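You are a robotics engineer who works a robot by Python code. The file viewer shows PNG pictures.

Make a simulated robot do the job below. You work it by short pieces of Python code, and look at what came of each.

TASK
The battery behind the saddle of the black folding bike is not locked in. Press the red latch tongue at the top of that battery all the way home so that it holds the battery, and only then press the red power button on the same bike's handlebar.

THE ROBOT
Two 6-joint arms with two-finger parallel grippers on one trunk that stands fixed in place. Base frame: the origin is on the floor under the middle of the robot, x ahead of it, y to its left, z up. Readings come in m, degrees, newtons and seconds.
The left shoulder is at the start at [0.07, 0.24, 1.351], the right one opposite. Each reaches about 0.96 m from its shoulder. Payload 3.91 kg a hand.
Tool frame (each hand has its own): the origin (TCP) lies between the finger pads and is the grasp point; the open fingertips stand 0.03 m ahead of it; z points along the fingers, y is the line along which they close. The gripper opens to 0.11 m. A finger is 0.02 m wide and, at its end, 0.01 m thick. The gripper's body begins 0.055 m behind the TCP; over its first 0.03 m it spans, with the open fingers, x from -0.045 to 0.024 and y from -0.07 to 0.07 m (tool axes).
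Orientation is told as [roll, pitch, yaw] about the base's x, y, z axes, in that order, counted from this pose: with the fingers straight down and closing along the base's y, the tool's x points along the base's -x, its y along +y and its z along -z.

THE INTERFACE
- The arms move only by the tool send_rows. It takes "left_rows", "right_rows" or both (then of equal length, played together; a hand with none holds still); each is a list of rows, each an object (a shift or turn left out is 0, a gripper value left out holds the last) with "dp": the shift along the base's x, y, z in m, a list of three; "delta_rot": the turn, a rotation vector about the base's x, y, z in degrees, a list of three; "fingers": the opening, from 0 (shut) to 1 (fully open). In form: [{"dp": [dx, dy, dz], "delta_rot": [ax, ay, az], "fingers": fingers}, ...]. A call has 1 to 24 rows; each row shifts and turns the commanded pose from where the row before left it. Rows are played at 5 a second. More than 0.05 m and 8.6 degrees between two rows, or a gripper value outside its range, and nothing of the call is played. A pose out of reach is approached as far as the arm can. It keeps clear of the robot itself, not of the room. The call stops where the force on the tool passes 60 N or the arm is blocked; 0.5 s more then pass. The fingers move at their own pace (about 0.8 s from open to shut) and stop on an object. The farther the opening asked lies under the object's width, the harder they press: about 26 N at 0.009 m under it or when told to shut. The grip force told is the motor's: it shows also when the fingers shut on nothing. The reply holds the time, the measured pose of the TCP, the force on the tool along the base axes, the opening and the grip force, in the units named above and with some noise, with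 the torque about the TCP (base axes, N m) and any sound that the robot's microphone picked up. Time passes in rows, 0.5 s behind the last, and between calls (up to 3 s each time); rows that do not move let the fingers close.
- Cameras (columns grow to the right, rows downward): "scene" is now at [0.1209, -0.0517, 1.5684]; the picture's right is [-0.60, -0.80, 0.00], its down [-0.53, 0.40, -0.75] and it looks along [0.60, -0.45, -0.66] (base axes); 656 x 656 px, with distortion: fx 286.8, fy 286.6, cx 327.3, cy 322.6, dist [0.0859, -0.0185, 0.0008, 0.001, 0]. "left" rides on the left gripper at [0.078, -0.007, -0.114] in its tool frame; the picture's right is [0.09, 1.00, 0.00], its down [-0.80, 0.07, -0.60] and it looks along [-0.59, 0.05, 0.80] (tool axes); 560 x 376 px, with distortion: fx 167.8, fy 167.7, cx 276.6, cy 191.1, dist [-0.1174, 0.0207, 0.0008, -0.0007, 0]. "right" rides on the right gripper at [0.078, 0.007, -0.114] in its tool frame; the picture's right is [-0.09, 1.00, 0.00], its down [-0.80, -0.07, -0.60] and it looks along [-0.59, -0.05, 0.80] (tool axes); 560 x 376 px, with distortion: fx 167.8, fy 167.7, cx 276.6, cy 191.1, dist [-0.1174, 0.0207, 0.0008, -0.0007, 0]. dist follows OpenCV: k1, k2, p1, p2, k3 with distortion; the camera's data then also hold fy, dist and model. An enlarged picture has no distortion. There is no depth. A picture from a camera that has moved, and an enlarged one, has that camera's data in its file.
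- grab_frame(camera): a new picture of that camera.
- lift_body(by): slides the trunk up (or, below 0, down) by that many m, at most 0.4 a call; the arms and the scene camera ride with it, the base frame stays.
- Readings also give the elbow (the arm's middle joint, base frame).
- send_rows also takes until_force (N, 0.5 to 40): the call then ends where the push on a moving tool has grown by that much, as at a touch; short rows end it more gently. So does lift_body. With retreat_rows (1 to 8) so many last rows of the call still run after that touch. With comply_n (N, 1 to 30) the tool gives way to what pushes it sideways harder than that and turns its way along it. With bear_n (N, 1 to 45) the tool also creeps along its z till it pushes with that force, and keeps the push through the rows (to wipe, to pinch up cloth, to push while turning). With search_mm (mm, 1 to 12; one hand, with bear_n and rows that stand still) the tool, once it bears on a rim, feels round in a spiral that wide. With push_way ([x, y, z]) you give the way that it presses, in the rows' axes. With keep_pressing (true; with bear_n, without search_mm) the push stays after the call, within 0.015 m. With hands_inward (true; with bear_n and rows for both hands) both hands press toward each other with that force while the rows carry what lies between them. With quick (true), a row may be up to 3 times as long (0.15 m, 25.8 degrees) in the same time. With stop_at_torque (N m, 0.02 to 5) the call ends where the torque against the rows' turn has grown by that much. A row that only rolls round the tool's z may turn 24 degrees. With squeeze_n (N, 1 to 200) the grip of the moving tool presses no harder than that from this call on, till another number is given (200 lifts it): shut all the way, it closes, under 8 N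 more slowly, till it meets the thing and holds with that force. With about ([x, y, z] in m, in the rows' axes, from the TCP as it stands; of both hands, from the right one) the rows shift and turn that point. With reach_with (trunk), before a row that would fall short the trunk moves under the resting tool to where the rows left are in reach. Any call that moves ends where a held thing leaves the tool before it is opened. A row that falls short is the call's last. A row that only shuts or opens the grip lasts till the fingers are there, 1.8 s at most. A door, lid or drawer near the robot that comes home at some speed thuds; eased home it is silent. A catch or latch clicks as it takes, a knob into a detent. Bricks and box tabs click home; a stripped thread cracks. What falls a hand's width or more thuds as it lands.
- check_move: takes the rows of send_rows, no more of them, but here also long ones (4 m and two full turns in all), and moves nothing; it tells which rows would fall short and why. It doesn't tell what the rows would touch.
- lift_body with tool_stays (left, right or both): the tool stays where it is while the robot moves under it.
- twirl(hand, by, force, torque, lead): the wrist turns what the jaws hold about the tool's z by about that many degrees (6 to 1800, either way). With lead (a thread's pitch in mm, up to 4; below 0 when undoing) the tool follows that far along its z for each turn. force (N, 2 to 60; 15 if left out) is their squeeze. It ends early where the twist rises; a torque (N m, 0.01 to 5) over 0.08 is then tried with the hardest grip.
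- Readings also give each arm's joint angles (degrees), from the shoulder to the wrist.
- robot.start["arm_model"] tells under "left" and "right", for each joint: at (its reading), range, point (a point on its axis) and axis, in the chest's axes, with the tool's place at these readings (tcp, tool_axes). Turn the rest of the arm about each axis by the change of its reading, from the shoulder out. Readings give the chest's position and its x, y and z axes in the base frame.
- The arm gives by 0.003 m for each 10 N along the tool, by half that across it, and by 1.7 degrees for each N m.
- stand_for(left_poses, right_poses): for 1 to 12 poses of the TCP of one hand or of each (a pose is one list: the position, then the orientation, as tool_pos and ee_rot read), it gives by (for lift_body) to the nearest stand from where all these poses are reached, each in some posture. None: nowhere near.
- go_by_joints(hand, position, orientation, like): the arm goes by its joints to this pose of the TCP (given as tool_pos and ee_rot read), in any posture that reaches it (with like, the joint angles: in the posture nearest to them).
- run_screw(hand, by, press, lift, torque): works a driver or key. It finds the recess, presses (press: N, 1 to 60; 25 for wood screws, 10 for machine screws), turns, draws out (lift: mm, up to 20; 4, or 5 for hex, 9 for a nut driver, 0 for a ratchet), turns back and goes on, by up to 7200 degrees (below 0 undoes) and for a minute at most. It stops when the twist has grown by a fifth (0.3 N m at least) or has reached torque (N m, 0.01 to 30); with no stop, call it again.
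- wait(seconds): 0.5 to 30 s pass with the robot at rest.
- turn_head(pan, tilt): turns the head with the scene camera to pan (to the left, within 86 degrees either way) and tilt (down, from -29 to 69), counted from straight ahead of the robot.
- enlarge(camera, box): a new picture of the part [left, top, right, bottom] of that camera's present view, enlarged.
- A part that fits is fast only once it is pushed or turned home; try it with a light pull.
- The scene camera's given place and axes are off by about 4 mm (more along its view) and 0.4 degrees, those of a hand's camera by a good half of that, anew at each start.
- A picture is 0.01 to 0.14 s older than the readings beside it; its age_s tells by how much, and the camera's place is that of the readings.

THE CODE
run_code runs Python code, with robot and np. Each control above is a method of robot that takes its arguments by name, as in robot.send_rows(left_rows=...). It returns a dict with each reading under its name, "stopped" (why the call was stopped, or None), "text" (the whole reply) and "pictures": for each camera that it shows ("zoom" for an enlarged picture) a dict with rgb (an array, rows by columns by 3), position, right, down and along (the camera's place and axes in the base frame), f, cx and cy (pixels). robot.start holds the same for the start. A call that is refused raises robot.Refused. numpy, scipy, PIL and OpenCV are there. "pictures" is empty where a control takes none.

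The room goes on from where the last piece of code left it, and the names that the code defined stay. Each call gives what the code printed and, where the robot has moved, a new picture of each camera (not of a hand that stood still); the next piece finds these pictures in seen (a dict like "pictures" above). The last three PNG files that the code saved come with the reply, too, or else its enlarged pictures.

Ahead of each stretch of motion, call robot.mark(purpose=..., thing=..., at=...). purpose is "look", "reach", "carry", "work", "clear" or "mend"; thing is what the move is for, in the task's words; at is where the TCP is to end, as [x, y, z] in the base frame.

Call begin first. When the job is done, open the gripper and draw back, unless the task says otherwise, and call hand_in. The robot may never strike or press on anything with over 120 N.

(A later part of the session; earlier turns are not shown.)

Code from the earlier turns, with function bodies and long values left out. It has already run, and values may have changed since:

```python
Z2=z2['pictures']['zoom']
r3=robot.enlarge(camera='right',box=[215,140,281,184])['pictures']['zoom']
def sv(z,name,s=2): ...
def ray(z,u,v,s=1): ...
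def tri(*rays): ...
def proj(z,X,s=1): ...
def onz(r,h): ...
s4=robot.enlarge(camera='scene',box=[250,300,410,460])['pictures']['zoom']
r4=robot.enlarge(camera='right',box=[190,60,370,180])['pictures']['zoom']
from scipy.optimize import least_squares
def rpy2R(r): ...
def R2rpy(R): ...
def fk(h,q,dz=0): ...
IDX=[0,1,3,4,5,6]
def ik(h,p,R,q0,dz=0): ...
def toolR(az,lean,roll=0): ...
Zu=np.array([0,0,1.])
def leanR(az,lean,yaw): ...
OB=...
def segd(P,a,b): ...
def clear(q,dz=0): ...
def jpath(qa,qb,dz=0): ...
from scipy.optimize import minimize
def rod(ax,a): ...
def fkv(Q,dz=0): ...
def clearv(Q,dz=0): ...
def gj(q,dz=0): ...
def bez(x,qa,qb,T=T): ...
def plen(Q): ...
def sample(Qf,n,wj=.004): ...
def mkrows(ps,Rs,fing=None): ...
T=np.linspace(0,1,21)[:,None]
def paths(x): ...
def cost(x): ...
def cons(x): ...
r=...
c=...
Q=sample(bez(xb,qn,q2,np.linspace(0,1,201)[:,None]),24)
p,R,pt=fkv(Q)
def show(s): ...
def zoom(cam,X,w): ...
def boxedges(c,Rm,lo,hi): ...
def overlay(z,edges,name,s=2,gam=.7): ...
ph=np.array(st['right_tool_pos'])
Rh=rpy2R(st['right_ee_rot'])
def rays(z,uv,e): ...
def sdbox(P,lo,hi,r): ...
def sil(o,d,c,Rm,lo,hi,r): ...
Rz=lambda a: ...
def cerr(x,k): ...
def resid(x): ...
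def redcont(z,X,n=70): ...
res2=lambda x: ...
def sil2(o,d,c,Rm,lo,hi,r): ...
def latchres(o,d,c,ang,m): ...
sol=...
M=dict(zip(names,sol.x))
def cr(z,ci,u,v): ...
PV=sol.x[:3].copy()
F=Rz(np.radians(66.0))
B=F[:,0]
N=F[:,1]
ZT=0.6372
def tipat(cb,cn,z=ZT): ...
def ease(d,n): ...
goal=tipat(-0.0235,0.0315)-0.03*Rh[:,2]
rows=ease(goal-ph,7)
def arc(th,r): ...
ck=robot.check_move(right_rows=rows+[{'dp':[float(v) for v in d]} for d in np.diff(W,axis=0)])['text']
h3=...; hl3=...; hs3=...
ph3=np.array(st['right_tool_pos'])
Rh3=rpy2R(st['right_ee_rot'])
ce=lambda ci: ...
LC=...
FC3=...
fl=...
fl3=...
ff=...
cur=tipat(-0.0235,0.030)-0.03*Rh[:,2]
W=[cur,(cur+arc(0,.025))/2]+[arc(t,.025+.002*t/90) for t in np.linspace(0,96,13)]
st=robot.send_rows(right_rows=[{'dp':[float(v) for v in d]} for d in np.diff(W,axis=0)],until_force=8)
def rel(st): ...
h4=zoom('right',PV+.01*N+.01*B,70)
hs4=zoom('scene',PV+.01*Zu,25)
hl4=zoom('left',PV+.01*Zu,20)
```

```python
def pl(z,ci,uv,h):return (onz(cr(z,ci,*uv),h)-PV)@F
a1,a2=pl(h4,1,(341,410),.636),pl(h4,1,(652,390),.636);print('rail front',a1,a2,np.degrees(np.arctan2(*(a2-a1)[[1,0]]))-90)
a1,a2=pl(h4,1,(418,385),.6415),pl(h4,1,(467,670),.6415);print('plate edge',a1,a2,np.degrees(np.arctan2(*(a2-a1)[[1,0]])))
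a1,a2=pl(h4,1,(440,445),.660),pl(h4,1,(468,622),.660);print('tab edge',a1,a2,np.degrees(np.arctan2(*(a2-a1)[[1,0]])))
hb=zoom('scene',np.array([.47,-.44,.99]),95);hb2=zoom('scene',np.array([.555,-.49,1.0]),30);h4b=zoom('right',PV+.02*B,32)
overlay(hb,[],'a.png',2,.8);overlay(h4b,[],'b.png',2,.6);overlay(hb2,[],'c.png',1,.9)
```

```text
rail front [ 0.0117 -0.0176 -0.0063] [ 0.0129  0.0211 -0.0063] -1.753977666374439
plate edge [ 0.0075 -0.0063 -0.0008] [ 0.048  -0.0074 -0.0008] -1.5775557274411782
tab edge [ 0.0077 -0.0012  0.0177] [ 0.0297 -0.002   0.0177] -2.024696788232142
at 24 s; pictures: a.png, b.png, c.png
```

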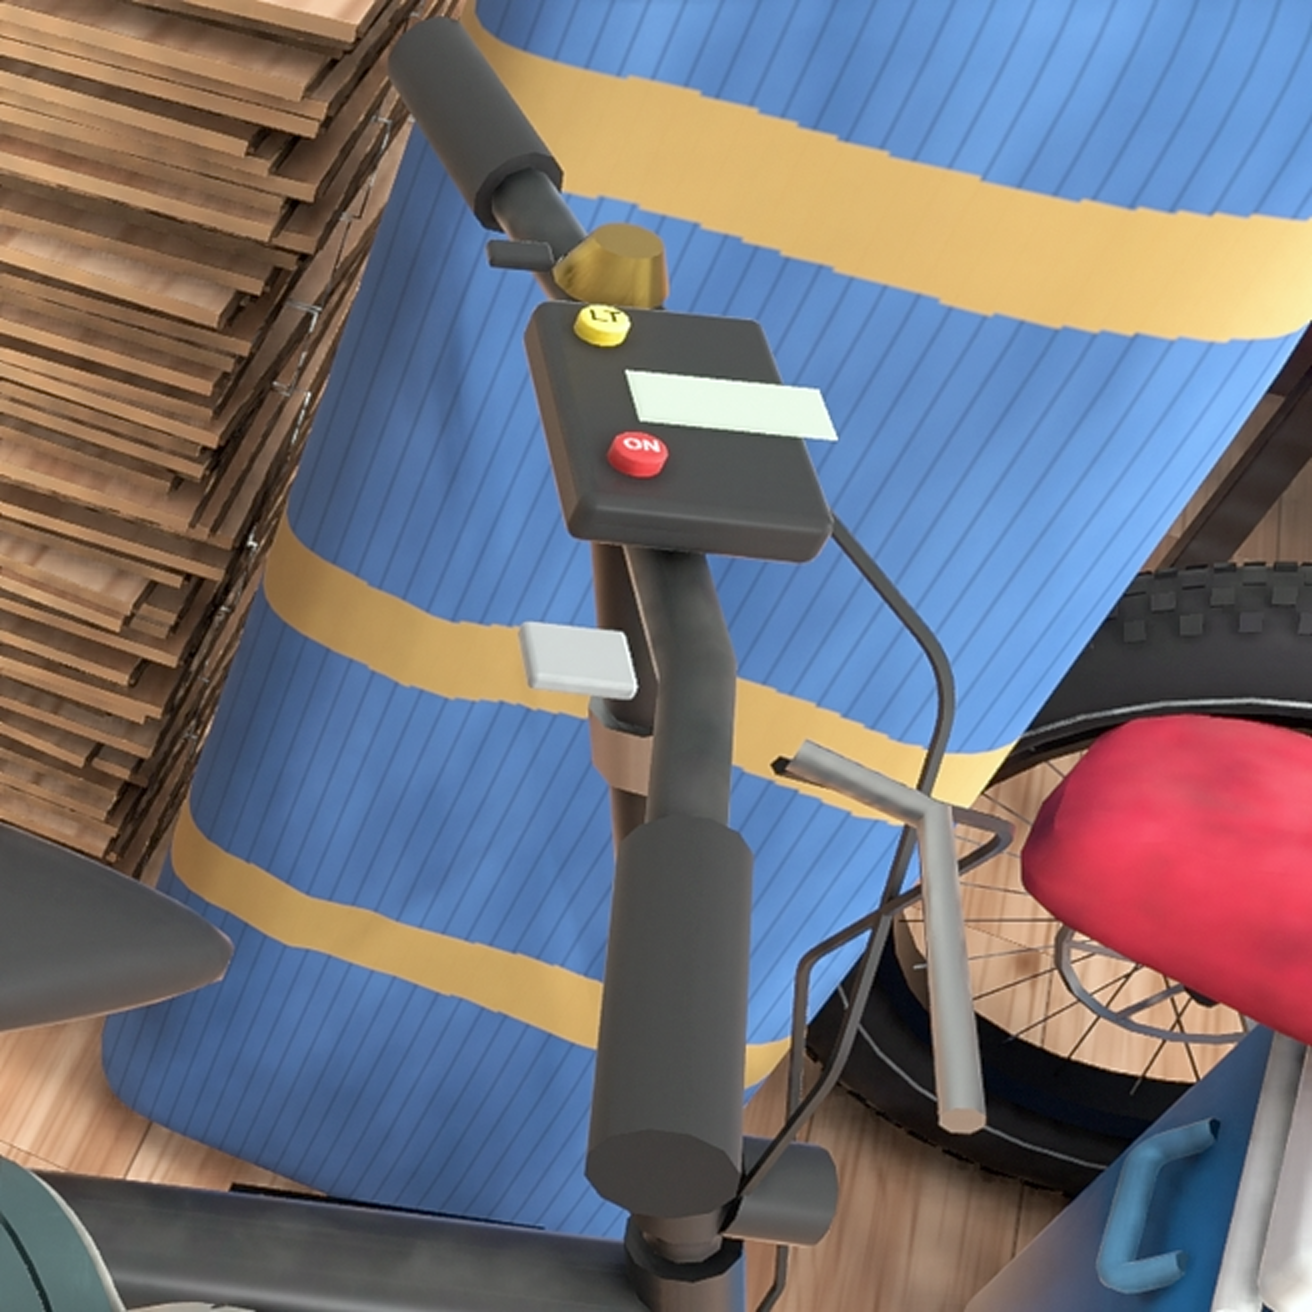

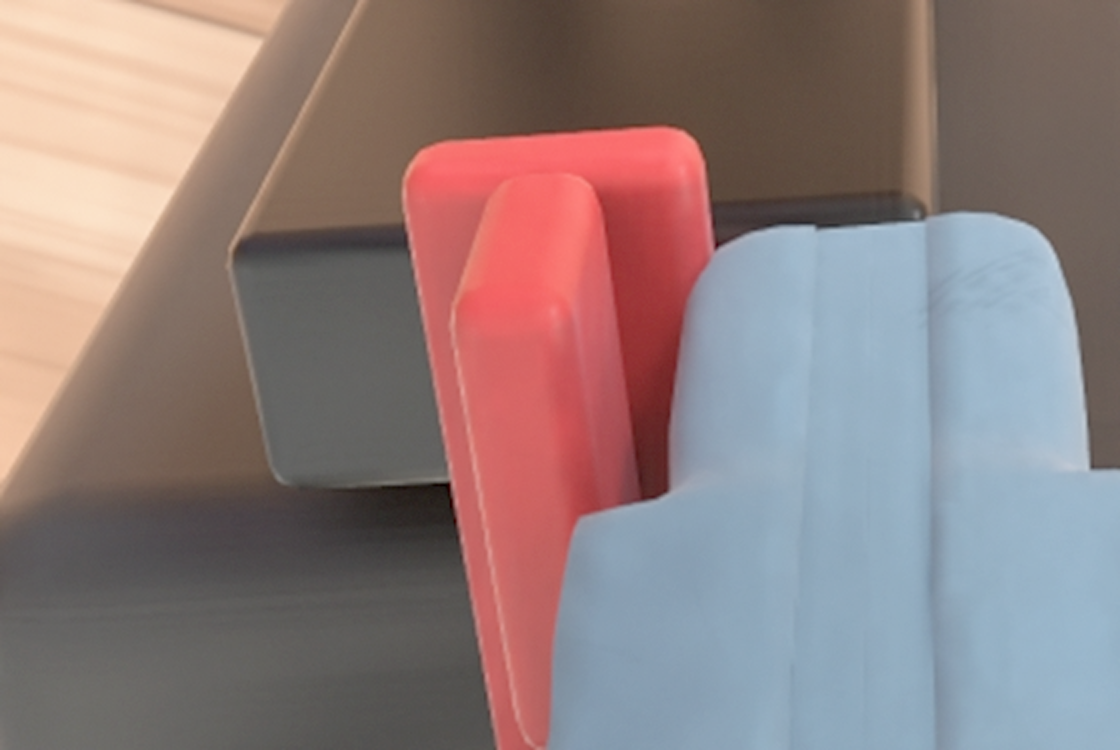

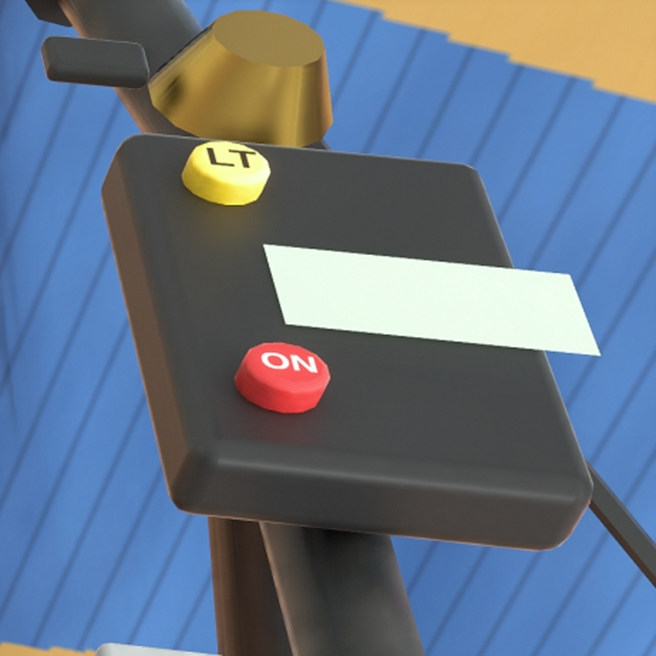

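```python
ge=onz(cr(hb,0,664,1170),.976);gi=onz(cr(hb,0,686,860),.974);gf=onz(cr(hb,0,425,50),.974)
BT=onz(cr(hb,0,641,445),1.005);print(ge,gi,gf,BT)
print('old ON',tri(cr(Z2,0,611.5,812.5),cr(r3,1,675,372)),'old LT',tri(cr(Z2,0,518.5,604.5),cr(r3,1,574,691)),'old grip',tri(cr(s4,0,1098,980),cr(r4,1,637,100)))
OB0=OB;OB=[(a+.022*B,b+.022*B,r_) for a,b,r_ in OB0];print(OB[0])
qc=np.array(st['right_joint angles']);pc,Rc,_=fk('right',qc,-.18);print('now',clear(qc,-.18))
q3,e=ik('right',pc+.008*N+.09*Zu,Rc,qc,-.18);print(q3,[clear(q3,d).round(3) for d in(-.18,-.1,0,.08)])
DZ2=0.08
for yaw in(66,30,0):
  RBt=rpy2R([0,0,yaw])
  for hgt in(0,.04):
    q4,e=ik('right',BT+(.03+hgt)*Zu,RBt,[25,30,0,85,30,-100,-50],DZ2);print(yaw,hgt,q4.round(0),clear(q4,DZ2))
```

```text
[ 0.3201 -0.341   0.976 ] [ 0.4078 -0.4086  0.974 ] [ 0.839  -0.5817  0.974 ] [ 0.5403 -0.4692  1.005 ]
old ON (array([ 0.5351, -0.4914,  1.0062]), array([0.0014, 0.0014])) old LT (array([ 0.6007, -0.5227,  1.0046]), array([0.0019, 0.0019])) old grip (array([ 0.3162, -0.3634,  0.977 ]), array([0.0009, 0.0009]))
(array([ 0.3266, -0.3448,  0.974 ]), array([ 0.4157, -0.413 ,  0.972 ]), 0.018)
now [0.0711 0.1059 0.0055 0.0321]
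[  42.2719   -9.3916    0.       60.8669  -10.4279 -105.0554  -62.1691] [array([0.078, 0.122, 0.069, 0.056]), array([0.082, 0.101, 0.138, 0.11 ]), array([0.114, 0.124, 0.229, 0.195]), array([0.161, 0.171, 0.292, 0.268])]
66 0 [  19.   34.    0.   93.   34. -111.  -65.] [ 0.1199  0.1151  0.0323 -0.0032]
66 0.04 [  21.   35.    0.   95.   37. -115.  -63.] [0.1252 0.1297 0.0718 0.0338]
30 0 [  19.   34.    0.   93.   34. -111.  -29.] [ 0.1199  0.1151  0.0323 -0.0032]
30 0.04 [  21.   35.    0.   95.   37. -115.  -27.] [0.1253 0.1297 0.0718 0.0338]
0 0 [  19.   34.    0.   93.   34. -111.    2.] [ 0.12    0.1152  0.0323 -0.0032]
0 0.04 [  21.   35.    0.   95.   37. -115.    3.] [0.1253 0.1297 0.0718 0.0338]
at 24 s; pictures: none, as the robot has not moved
```

```python
pnow=np.array(st['right_tool_pos'])
rows=[{'dp':[float(v) for v in d]} for d in(.003*N,.003*N+.005*Zu,.002*N+.014*Zu,.022*Zu-.002*B,.022*Zu-.004*B,.014*Zu-.003*B,.005*Zu-.001*B)]
ck=robot.check_move(right_rows=rows)['text'];print(ck)
if ck.startswith('every'):
    robot.mark(purpose='clear',thing='red latch tongue of the battery',at=[float(v) for v in pnow+np.sum([r_['dp'] for r_ in rows],0)])
    st=robot.send_rows(right_rows=rows);show(st)
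    PV2=PV+.021*B
    hs5=zoom('scene',PV2+.01*Zu,25);hl5=zoom('left',PV2+.01*Zu,20)
    if st['stopped'] is None:
        robot.mark(purpose='reach',thing='red power button on the handlebar',at=[float(v) for v in BT+.03*Zu])
        st=robot.lift_body(by=0.265);show(st)
        h5=zoom('right',PV2,36)
        sv(h5,'a.png')
    sv(hs5,'b.png',1);sv(hl5,'c.png')
```

```text
every row is in reach
{'stopped': None, 'time': 25.5, 'right_tool_pos': [0.7028, -0.1633, 0.7476], 'right_ee_rot': [-0.2, 3.8, 65.9], 'right_contact_force': [0.0, -0.1, 0.5], 'right_ft_torque': [0.02, -0.01, 0.0], 'right_opening': 0.0001, 'right_joint angles': [41.1, -8.4, 0.0, 61.8, -10.1, -104.5, -62.7], 'right_elbow': [0.3533, -0.181, 0.8778], 'chest position': [0.003, 0.0005, 1.1693]}
["right joints allow a turn about the tool's z of: [230.0, -110.0]"]
{'stopped': None, 'time': 29.3, 'right_tool_pos': [0.7049, -0.1632, 1.0136], 'right_ee_rot': [-0.1, 3.8, 66.0], 'right_contact_force': [-1.1, -0.3, 0.4], 'right_ft_torque': [-0.01, 0.04, 0.03], 'right_opening': 0.0001, 'right_joint angles': [41.0, -8.4, 0.0, 61.8, -10.1, -104.6, -62.7], 'right_elbow': [0.3493, -0.1807, 1.1448], 'chest position': [0.0048, 0.0007, 1.4357]}
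[]
at 29 s; pictures: scene, right, left, a.png, b.png, c.png
```

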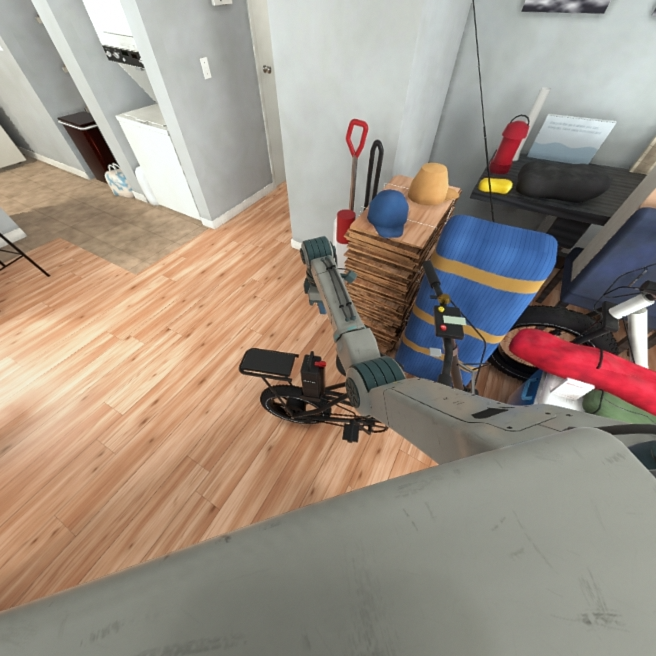

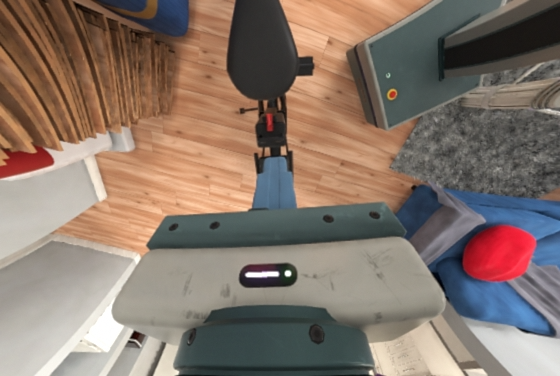

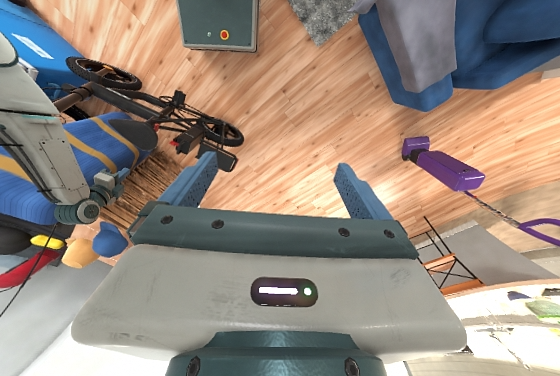

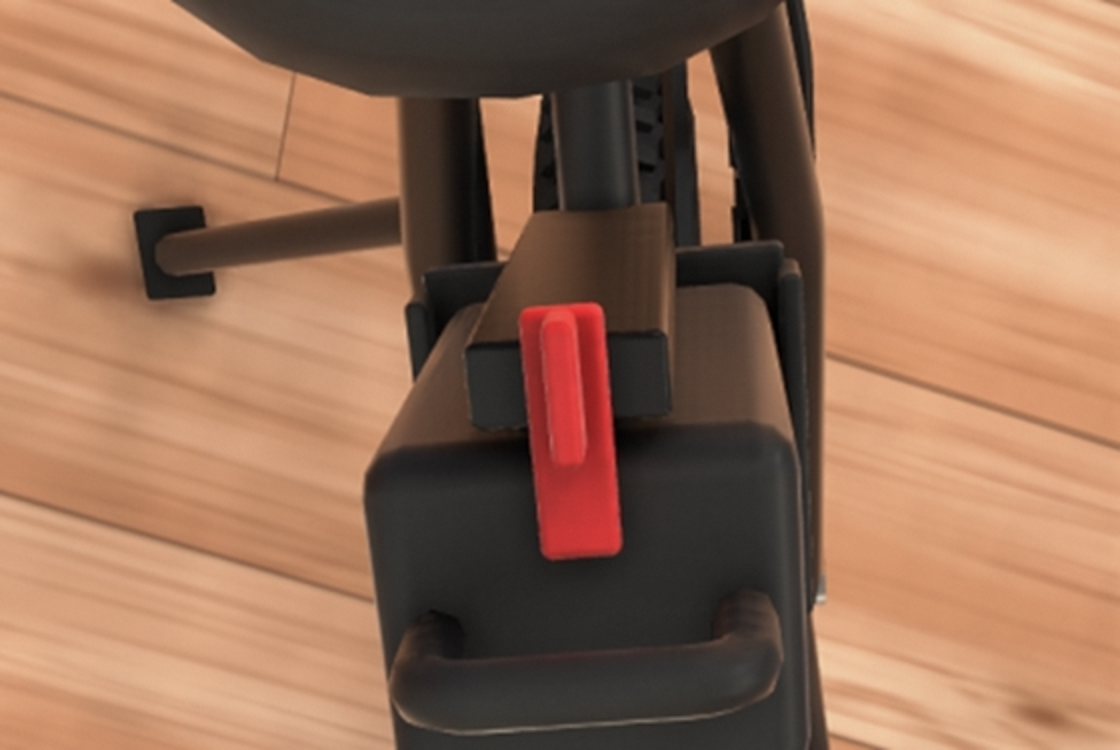

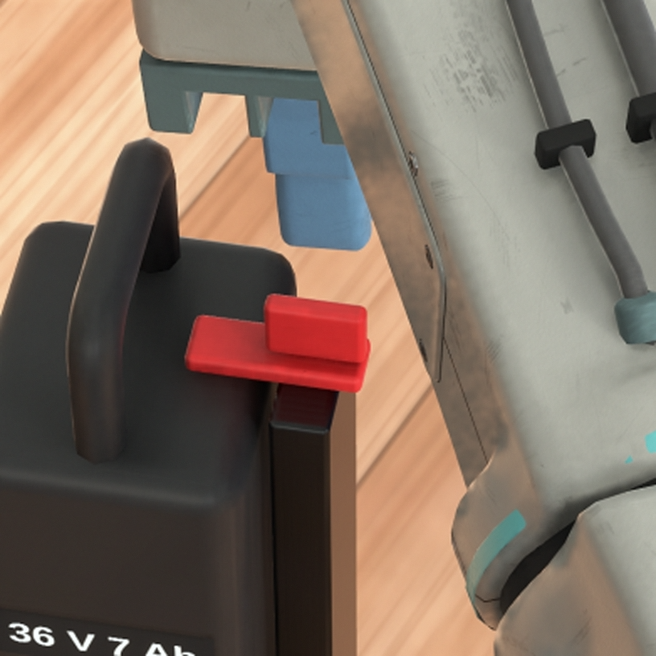

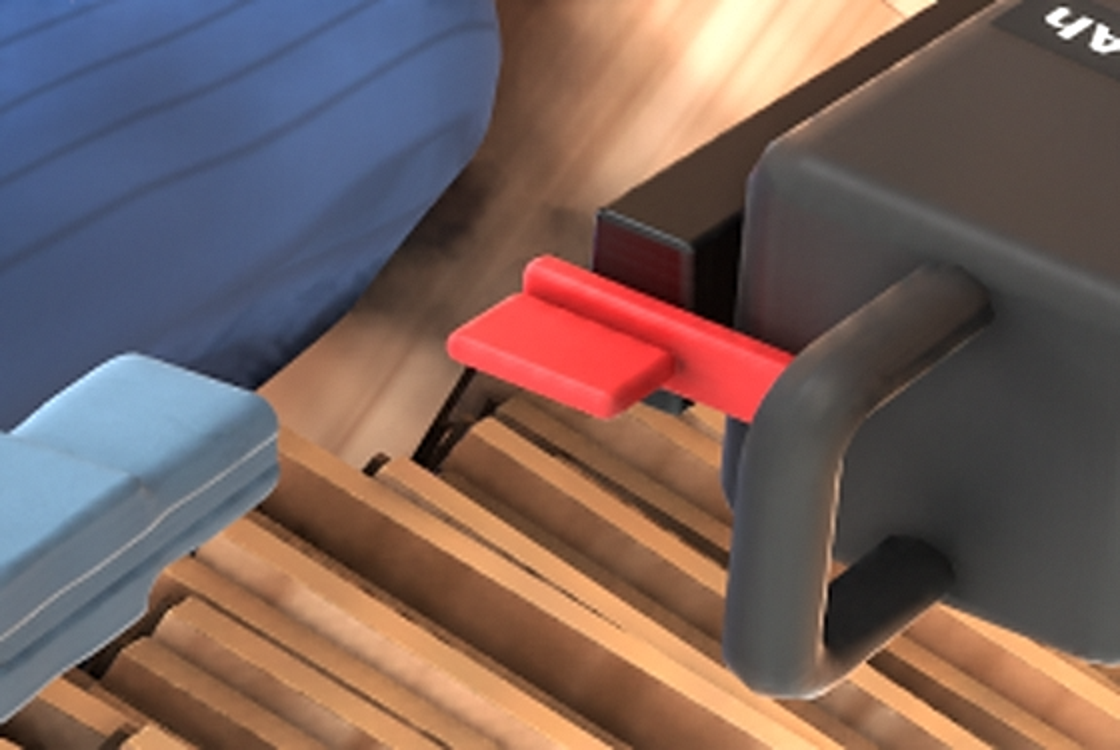

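```python
a1,a2=pl(h5,1,(466,347),.636),pl(h5,1,(668,333),.636);print('rail front',a1,a2,np.degrees(np.arctan2(*(a2-a1)[[1,0]]))-90)
c5=redcont(h5,PV2);f5=least_squares(lambda d:latchres(*rays(h5,c5,ce(1)),PV2+[d[0]/1000,d[1]/1000,0],np.radians(d[2]),M)*1000,[0,0,-25.]);print(f5.x,'tongue dir rel',f5.x[2]+90-66,f5.fun.std())
hb3=zoom('scene',BT,30);hl6=zoom('left',BT,20);sv(hb3,'a.png',1);sv(hl6,'b.png',1)
DZ2=0.085;qc=np.array(st['right_joint angles'])
RBt=leanR(175,7,66)
q4,e=ik('right',BT-(.03+.04)*RBt[:,2],RBt,[25,30,0,85,30,-100,-50],DZ2);print(q4)
T=np.linspace(0,1,31)[:,None]
def cost(x):
    a,b,c=plen(bez(x,qc,q4,T));return a.sum()+.1*b.sum()+.0003*c.sum()+3*(a**2).sum()
def cons(x):
    Q=bez(x,qc,q4,T);p=fkv(Q,DZ2)[0];need=np.minimum(.07,.03+.6*np.linalg.norm(p-p[-1],axis=1))
    return 10*np.r_[clearv(Q,DZ2)-need,(Q[:,5]+111)/100,(Q[:,1]+8.5)/100]
r=minimize(cost,np.r_[(qc*2/3+q4/3)[IDX],(qc/3+q4*2/3)[IDX]]/50,method='SLSQP',constraints={'type':'ineq','fun':cons},options={'maxiter':150});print(r.message,cons(r.x).min())
Q=sample(bez(r.x,qc,q4,np.linspace(0,1,201)[:,None]),15,.002);p,R,pt=fkv(Q,DZ2);c=clearv(Q,DZ2)
for i in range(len(Q)):print(i,Q[i].round(0),p[i].round(3),R[i][:,2].round(2),pt[3][i].round(2),c[i].round(3))
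rows=mkrows(p,R);print(max(np.linalg.norm(x['dp']) for x in rows),max(np.linalg.norm(x['delta_rot']) for x in rows))
print(robot.check_move(right_rows=rows+[{'dp':[float(v) for v in .046*RBt[:,2]]}])['text'])
```

```text
rail front [ 0.012  -0.0165 -0.0063] [ 0.0134  0.0226 -0.0063] -1.9821449592841702
[ -3.6264  -1.7901 -25.603 ] tongue dir rel -1.602953830402143 0.12272200592705344
Traceback (most recent call last):
  File "code34", line 3, in <module>
    hb3=zoom('scene',BT,30);hl6=zoom('left',BT,20);sv(hb3,'a.png',1);sv(hl6,'b.png',1)
                                ~~~~^^^^^^^^^^^^^^
  File "code23", line 3, in zoom
    return robot.enlarge(camera=cam,box=[int(round(u-w)),int(round(v-hh)),int(round(u+w)),int(round(v+hh))])['pictures']['zoom']
           ~~~~~~~~~~~~~^^^^^^^^^^^^^^^^^^^^^^^^^^^^^^^^^^^^^^^^^^^^^^^^^^^^^^^^^^^^^^^^^^^^^^^^^^^^^^^^^^^^
Refused: -18 is not a number from 0 to 560
at 29 s; pictures: 124_zoom.png
```

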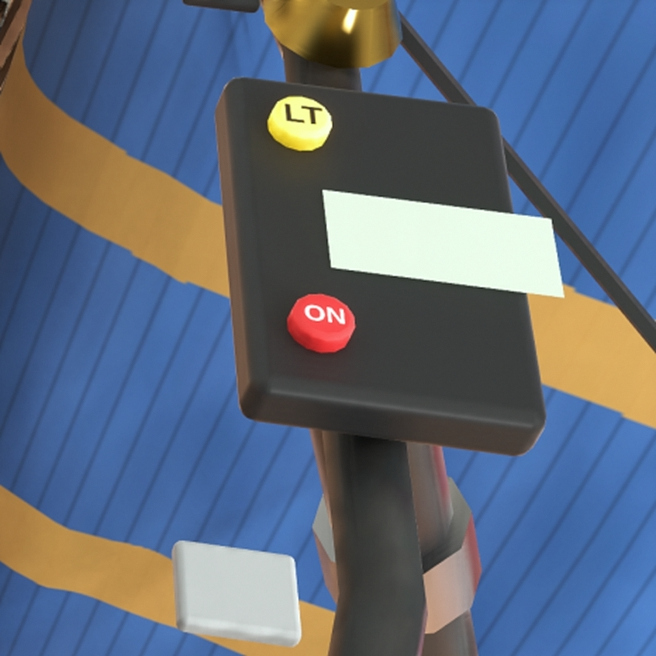

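```python
print(tri(cr(hb3,0,649,630),cr(hb2,0,577,724)),onz(cr(hb3,0,649,630),1.006))
BT=np.array([0.541,-0.469,1.006])
DZ2=0.085;qc=np.array(st['right_joint angles'])
RBt=leanR(175,7,66)
q4,e=ik('right',BT-(.03+.04)*RBt[:,2]-(np.array(st['right_tool_pos'])-fk('right',qc,DZ2)[0]),RBt,[25,30,0,85,30,-100,-50],DZ2);print(q4)
T=np.linspace(0,1,31)[:,None]
def cost(x):
    a,b,c=plen(bez(x,qc,q4,T));return a.sum()+.1*b.sum()+.0003*c.sum()+3*(a**2).sum()
def cons(x):
    Q=bez(x,qc,q4,T);p=fkv(Q,DZ2)[0];need=np.minimum(.07,.03+.6*np.linalg.norm(p-p[-1],axis=1))
    return 10*np.r_[clearv(Q,DZ2)-need,(Q[:,5]+111)/100,(Q[:,1]+8.5)/100]
r=minimize(cost,np.r_[(qc*2/3+q4/3)[IDX],(qc/3+q4*2/3)[IDX]]/50,method='SLSQP',constraints={'type':'ineq','fun':cons},options={'maxiter':150});print(r.message,cons(r.x).min())
Q=sample(bez(r.x,qc,q4,np.linspace(0,1,201)[:,None]),15,.002);p,R,pt=fkv(Q,DZ2);c=clearv(Q,DZ2)
for i in range(len(Q)):print(i,Q[i].round(0),p[i].round(3),R[i][:,2].round(2),pt[3][i].round(2),c[i].round(3))
rows=mkrows(p,R);print(max(np.linalg.norm(x['dp']) for x in rows),max(np.linalg.norm(x['delta_rot']) for x in rows))
print(robot.check_move(right_rows=rows+[{'dp':[float(v) for v in .046*RBt[:,2]]}])['text'])
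```

```text
(array([ 0.5448, -0.4747,  1.0009]), array([0.0002, 0.0002])) [ 0.5413 -0.4713  1.006 ]
[  14.9251   39.4347    0.      101.4401   40.4216 -106.7718  -58.6525]
Optimization terminated successfully -3.028289045914345e-07
0 [  41.   -8.    0.   62.  -10. -105.  -63.] [ 0.701 -0.165  1.016] [-0.02 -0.06 -1.  ] [ 0.35 -0.18  1.14] 0.154
1 [  41.   -7.    0.   62.   -9. -105.  -63.] [ 0.702 -0.176  1.017] [-0.02 -0.06 -1.  ] [ 0.35 -0.19  1.14] 0.148
2 [  41.   -5.    0.   63.   -7. -105.  -65.] [ 0.703 -0.2    1.021] [-0.02 -0.05 -1.  ] [ 0.35 -0.21  1.14] 0.137
3 [  41.   -2.    0.   65.   -4. -106.  -66.] [ 0.703 -0.229  1.027] [-0.01 -0.04 -1.  ] [ 0.35 -0.23  1.14] 0.123
4 [  41.    1.    0.   66.   -1. -107.  -67.] [ 0.701 -0.257  1.034] [-0.   -0.03 -1.  ] [ 0.35 -0.25  1.14] 0.109
5 [  40.    4.    0.   69.    2. -108.  -68.] [ 0.698 -0.285  1.042] [ 0.01 -0.02 -1.  ] [ 0.35 -0.27  1.14] 0.096
6 [  39.    8.    0.   71.    6. -109.  -68.] [ 0.691 -0.312  1.051] [ 0.03 -0.   -1.  ] [ 0.34 -0.29  1.13] 0.085
7 [  38.   11.    0.   75.   10. -110.  -68.] [ 0.682 -0.338  1.061] [ 0.06  0.01 -1.  ] [ 0.33 -0.32  1.13] 0.076
8 [  36.   15.    0.   78.   14. -110.  -68.] [ 0.669 -0.363  1.071] [ 0.08  0.02 -1.  ] [ 0.32 -0.34  1.13] 0.071
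9 [  34.   18.    0.   83.   19. -111.  -67.] [ 0.652 -0.385  1.08 ] [ 0.1   0.03 -0.99] [ 0.3  -0.37  1.12] 0.071
10 [  31.   22.    0.   87.   24. -111.  -66.] [ 0.632 -0.405  1.087] [ 0.13  0.03 -0.99] [ 0.28 -0.4   1.12] 0.08
11 [  28.   26.    0.   91.   29. -111.  -65.] [ 0.608 -0.422  1.09 ] [ 0.14  0.03 -0.99] [ 0.26 -0.42  1.12] 0.085
12 [  24.   31.    0.   95.   33. -110.  -63.] [ 0.583 -0.438  1.09 ] [ 0.14  0.02 -0.99] [ 0.23 -0.45  1.12] 0.068
13 [  20.   35.    0.   99.   37. -109.  -61.] [ 0.558 -0.452  1.086] [ 0.14  0.01 -0.99] [ 0.2  -0.47  1.13] 0.052
14 [  17.   38.    0.  101.   39. -108.  -59.] [ 0.538 -0.464  1.081] [ 0.13 -0.   -0.99] [ 0.18 -0.49  1.13] 0.041
15 [  15.   39.    0.  101.   40. -107.  -59.] [ 0.528 -0.47   1.077] [ 0.12 -0.01 -0.99] [ 0.17 -0.5   1.14] 0.036
0.02943895282605146 1.5669911500903733
every row is in reach
at 29 s; pictures: scene
```

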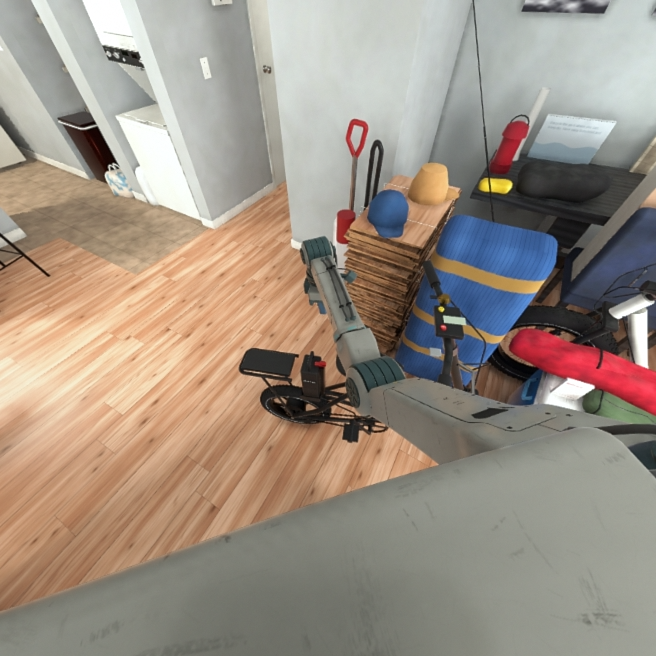

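```python
robot.mark(purpose='reach',thing='red power button on the handlebar',at=[float(v) for v in BT+.03*Zu])
st=robot.send_rows(right_rows=rows);show(st)
h6=zoom('right',BT,75);hs6=zoom('scene',BT+.02*Zu,32)
sv(h6,'a.png');sv(hs6,'b.png')
```

```text
{'stopped': None, 'time': 32.8, 'right_tool_pos': [0.5312, -0.4687, 1.0759], 'right_ee_rot': [-6.7, -2.1, 66.3], 'right_contact_force': [0.6, -0.2, 0.9], 'right_ft_torque': [0.01, 0.0, 0.01], 'right_opening': 0.0001, 'right_joint angles': [15.0, 39.2, 0.0, 101.6, 40.2, -106.8, -58.7], 'right_elbow': [0.1703, -0.4991, 1.1321], 'chest position': [0.003, -0.0009, 1.4353]}
["right joints allow a turn about the tool's z of: [230.0, -110.0]"]
at 33 s; pictures: scene, right, a.png, b.png
```

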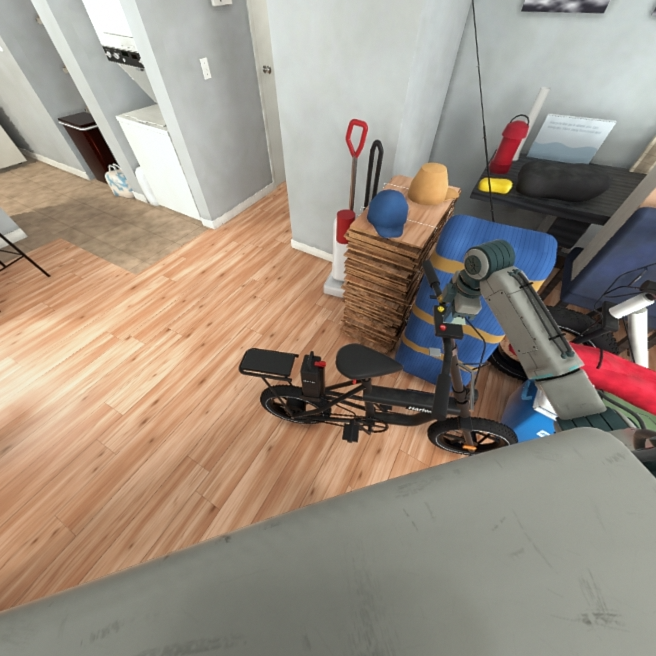

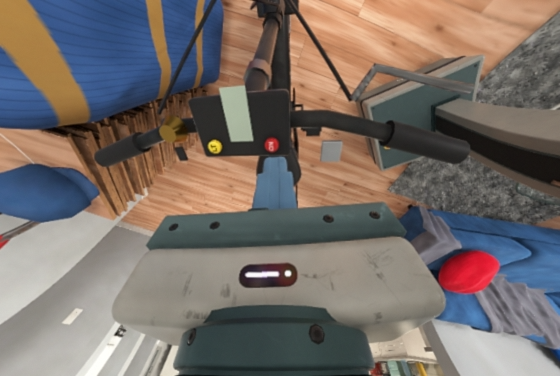

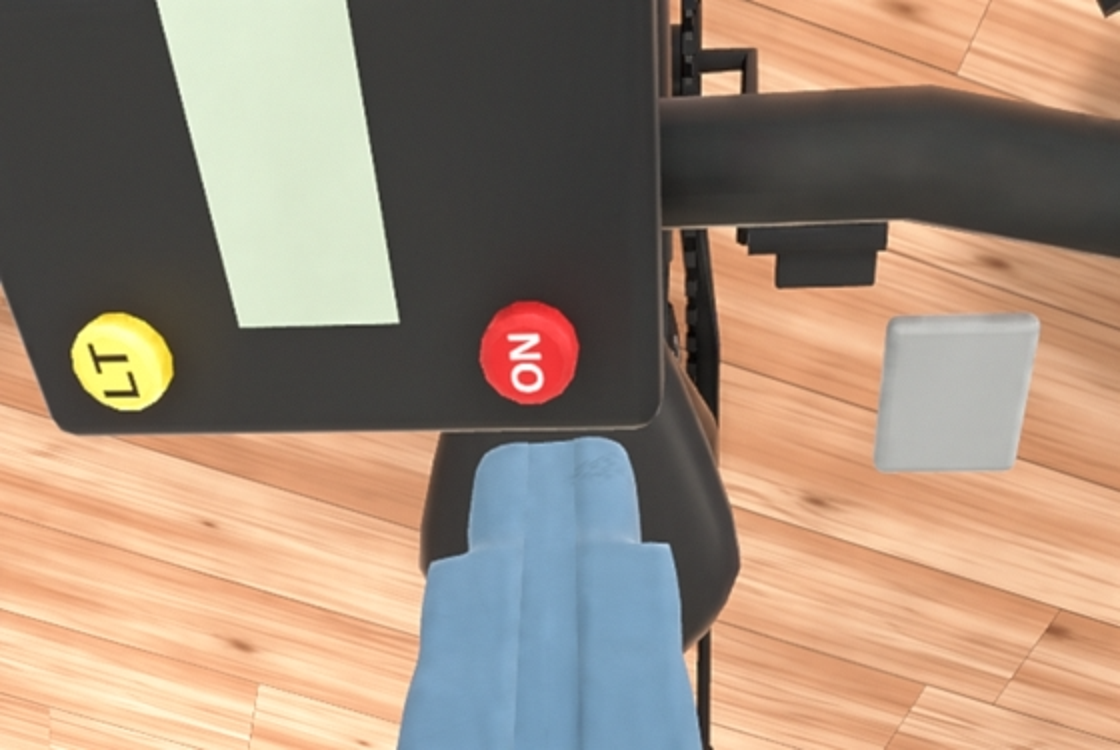

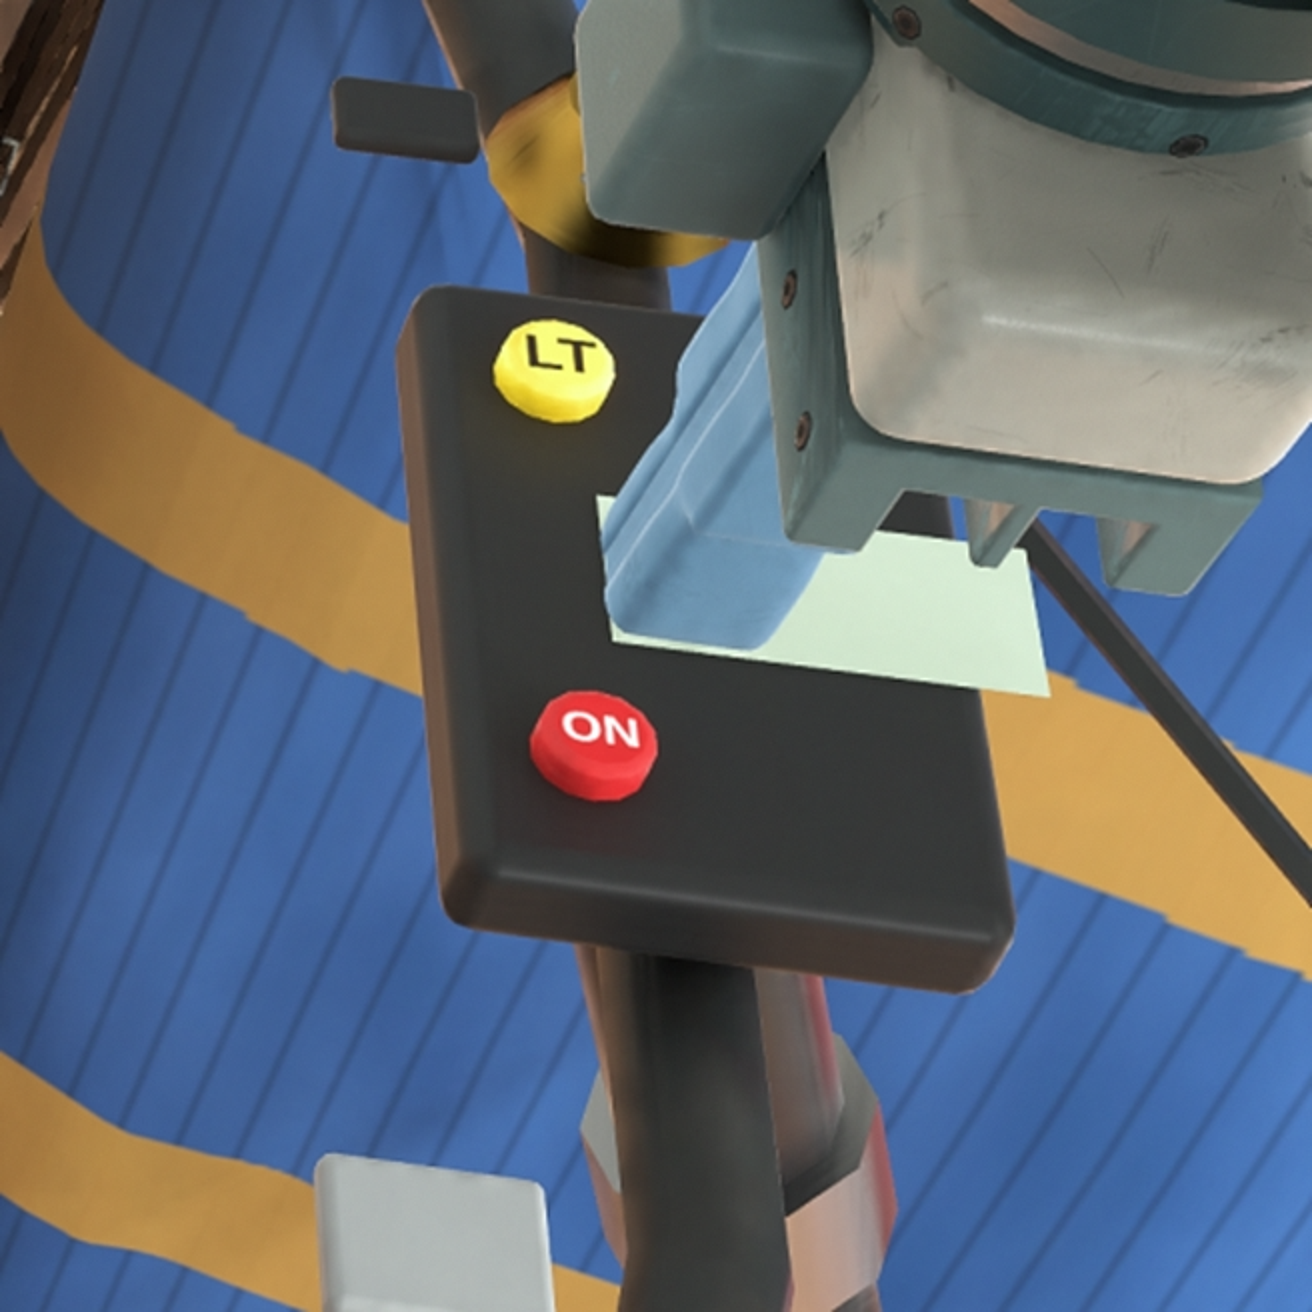

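```python
BT,e_=tri(cr(h6,1,526,363),cr(hs6,0,601,729));print(BT,e_)
print('LT',tri(cr(h6,1,113,371),cr(hs6,0,561,355)),'screen',tri(cr(h6,1,399,323),cr(hs6,0,613,641)),tri(cr(h6,1,240,328),cr(hs6,0,596,494)))
p6=np.array(st['right_tool_pos']);R6=rpy2R(st['right_ee_rot']);tip=p6+.03*R6[:,2];print(tip,BT-tip,h6['position']-(p6+R6@[.078,.007,-.114]))
```

```text
[ 0.5438 -0.4745  1.0019] [0.0004 0.0004]
LT (array([ 0.6099, -0.5055,  1.0006]), array([0.0003, 0.0003])) screen (array([ 0.5616, -0.4885,  0.996 ]), array([0.0004, 0.0004])) (array([ 0.5873, -0.5003,  0.9957]), array([0.0005, 0.0005]))
[ 0.5348 -0.4691  1.0461] [ 0.009  -0.0054 -0.0443] [ 0.0009  0.0018 -0.0008]
at 33 s; pictures: none, as the robot has not moved
```

```python
d=BT-tip+np.array([0.0005,-0.0005,0])
wl=[.2,.25,.25,.2,.1,0,0,0];dzs=(d[2]+.004)/8
rows=[{'dp':[float(d[0]*w),float(d[1]*w),float(dzs)]} for w in wl]+[{'dp':[0,0,-.0025]}]+[{'dp':[0,0,-.0013]}]*7+[{'dp':[0,0,.006]},{'dp':[-.002,.001,.014]},{'dp':[-.003,.002,.018]}]
robot.mark(purpose='work',thing='red power button on the handlebar',at=[float(v) for v in BT-.03*R6[:,2]-.003*Zu])
st=robot.send_rows(right_rows=rows,until_force=8,retreat_rows=3);show(st)
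h7=zoom('right',BT,75);hs7=zoom('scene',BT+.02*Zu,32)
sv(h7,'a.png');sv(hs7,'b.png',1)
```

```text
{'stopped': None, 'time': 37.4, 'right_tool_pos': [0.5362, -0.472, 1.0689], 'right_ee_rot': [-6.7, -2.1, 66.3], 'right_contact_force': [-0.9, 0.4, -0.3], 'right_ft_torque': [0.0, 0.0, 0.02], 'right_opening': 0.0001, 'right_joint angles': [15.3, 38.8, 0.0, 100.1, 39.5, -106.0, -59.8], 'right_elbow': [0.1727, -0.4977, 1.1311], 'chest position': [0.0026, -0.0009, 1.4353]}
["right joints allow a turn about the tool's z of: [230.0, -110.0]", 'a touch in row 15; it went on from row 17', 'heard: click']
at 37 s; pictures: scene, right, a.png, b.png
```

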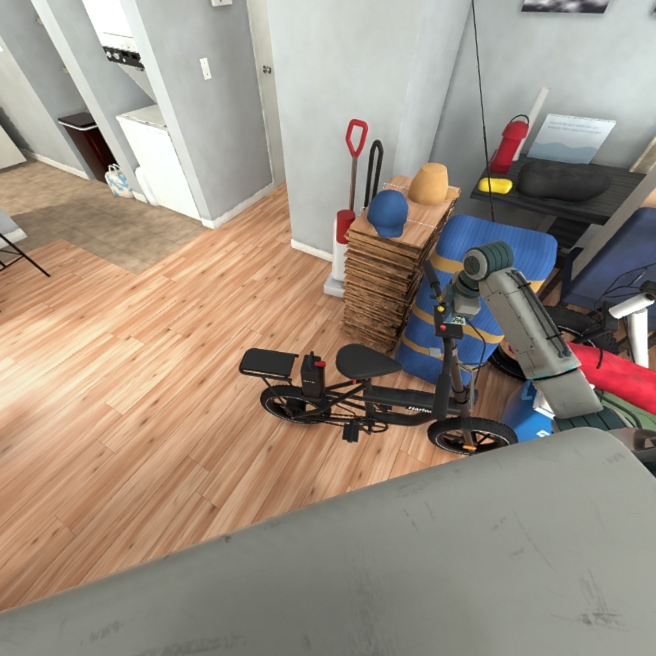

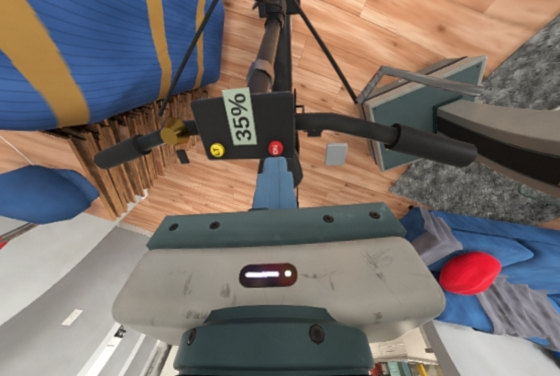

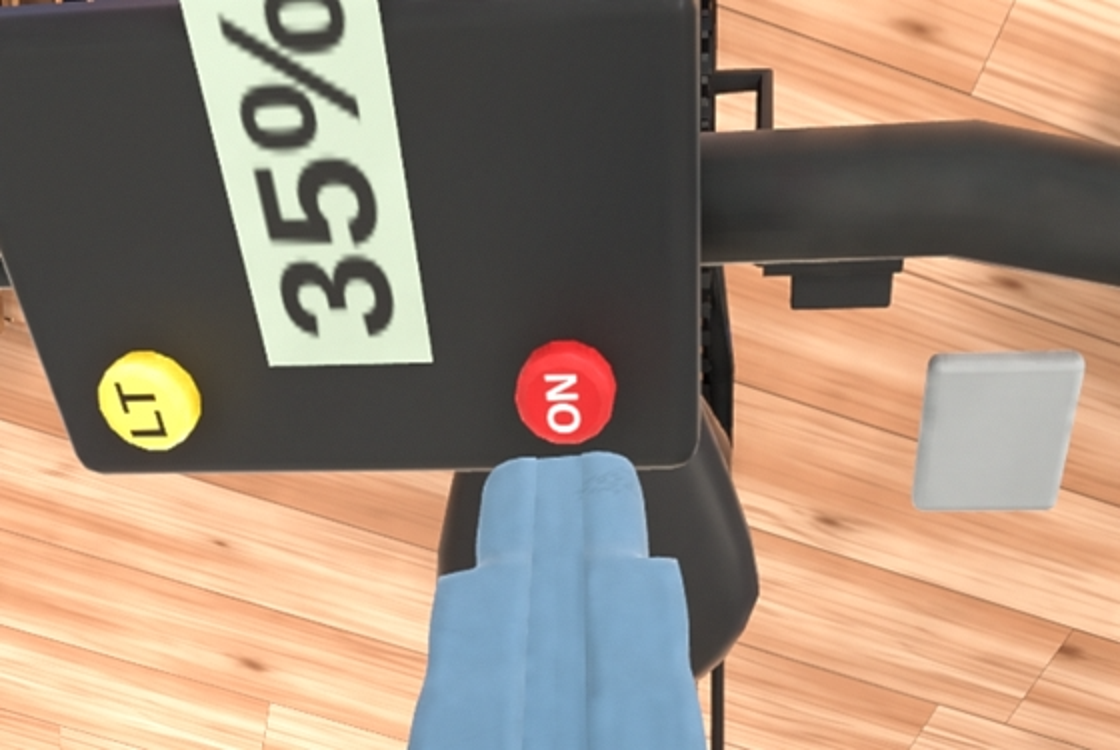

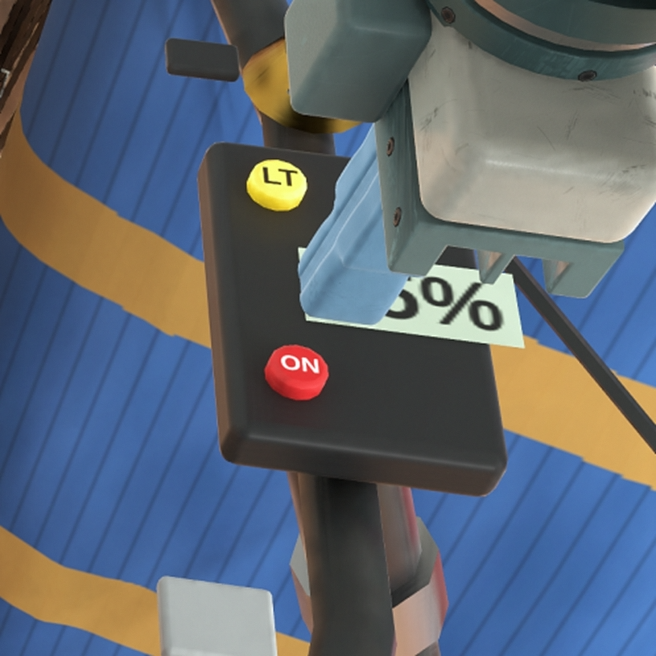

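```python
qc=np.array(st['right_joint angles']);pc,Rc,_=fk('right',qc,DZ2)
q5,e=ik('right',pc+[-.03,.02,.14],leanR(175,28,66),qc,DZ2)
s=((1-np.cos(np.linspace(0,np.pi,9)))/2)[:,None];Q=qc+s*(q5-qc);p,R,pt=fkv(Q,DZ2);print(q5,clearv(Q,DZ2))
rows=mkrows(p,R)
for r_ in rows[2:]:r_['fingers']=1.0
ck=robot.check_move(right_rows=rows)['text'];print(ck)
if ck.startswith('every'):
    robot.mark(purpose='clear',thing='red power button on the handlebar',at=[float(v) for v in np.array(st['right_tool_pos'])+p[-1]-p[0]])
    st=robot.send_rows(right_rows=rows);show(st)
    e1=zoom('scene',PV2,25);e2=zoom('scene',BT,40);sv(e1,'a.png',1);sv(e2,'b.png',1)
```

```text
[  8.5201  62.3223   0.     123.0665  54.6597 -88.8921 -37.5987] [0.0302 0.0354 0.0511 0.0757 0.1047 0.1326 0.1552 0.1697 0.1747]
every row is in reach
{'stopped': None, 'time': 39.5, 'right_tool_pos': [0.508, -0.4509, 1.2092], 'right_ee_rot': [-26.3, -8.7, 67.8], 'right_contact_force': [0.6, 0.2, -0.5], 'right_ft_torque': [0.02, 0.01, -0.01], 'right_opening': 0.1099, 'right_joint angles': [8.9, 61.8, 0.0, 122.9, 54.4, -89.5, -37.7], 'right_elbow': [0.1187, -0.5977, 1.2477], 'chest position': [0.0026, -0.0013, 1.4353]}
["right joints allow a turn about the tool's z of: [210.0, -130.0]"]
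at 40 s; pictures: scene, right, a.png, b.png
```

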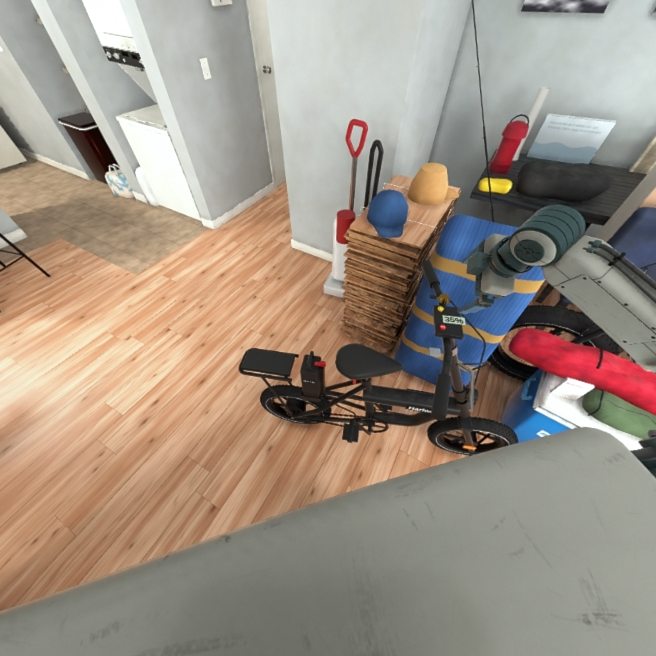

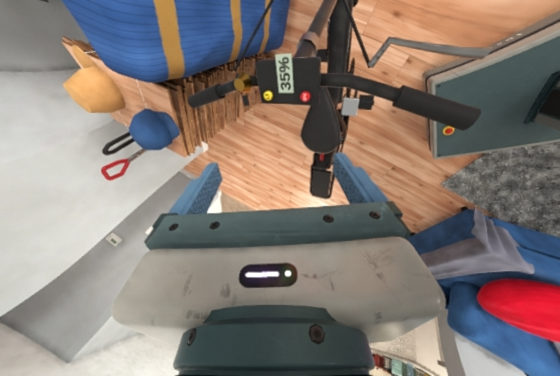

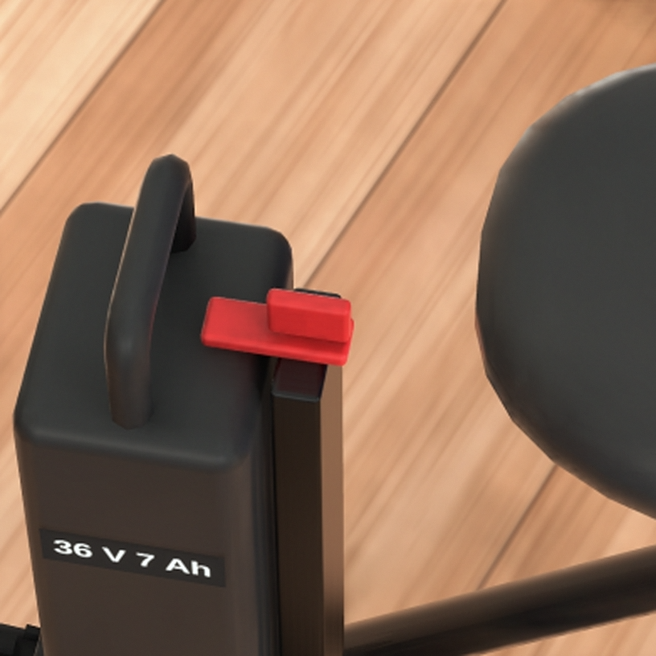

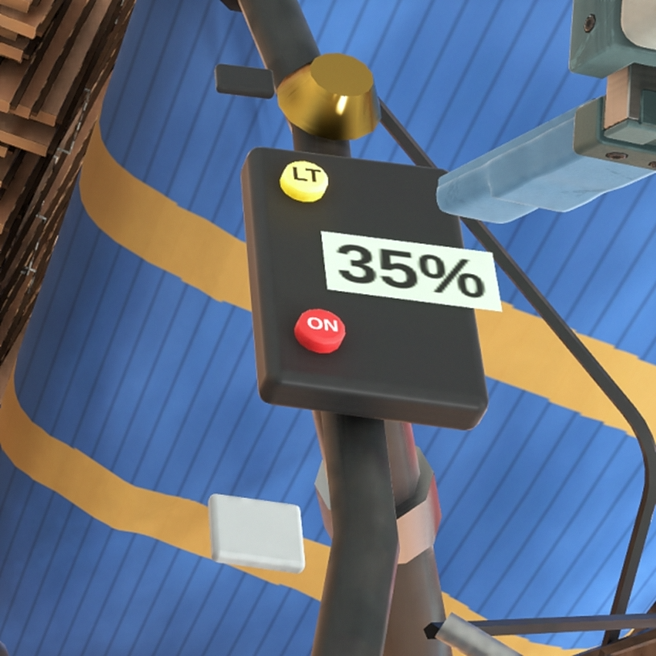

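Request:
hand_in()

```text
Handed in.
```

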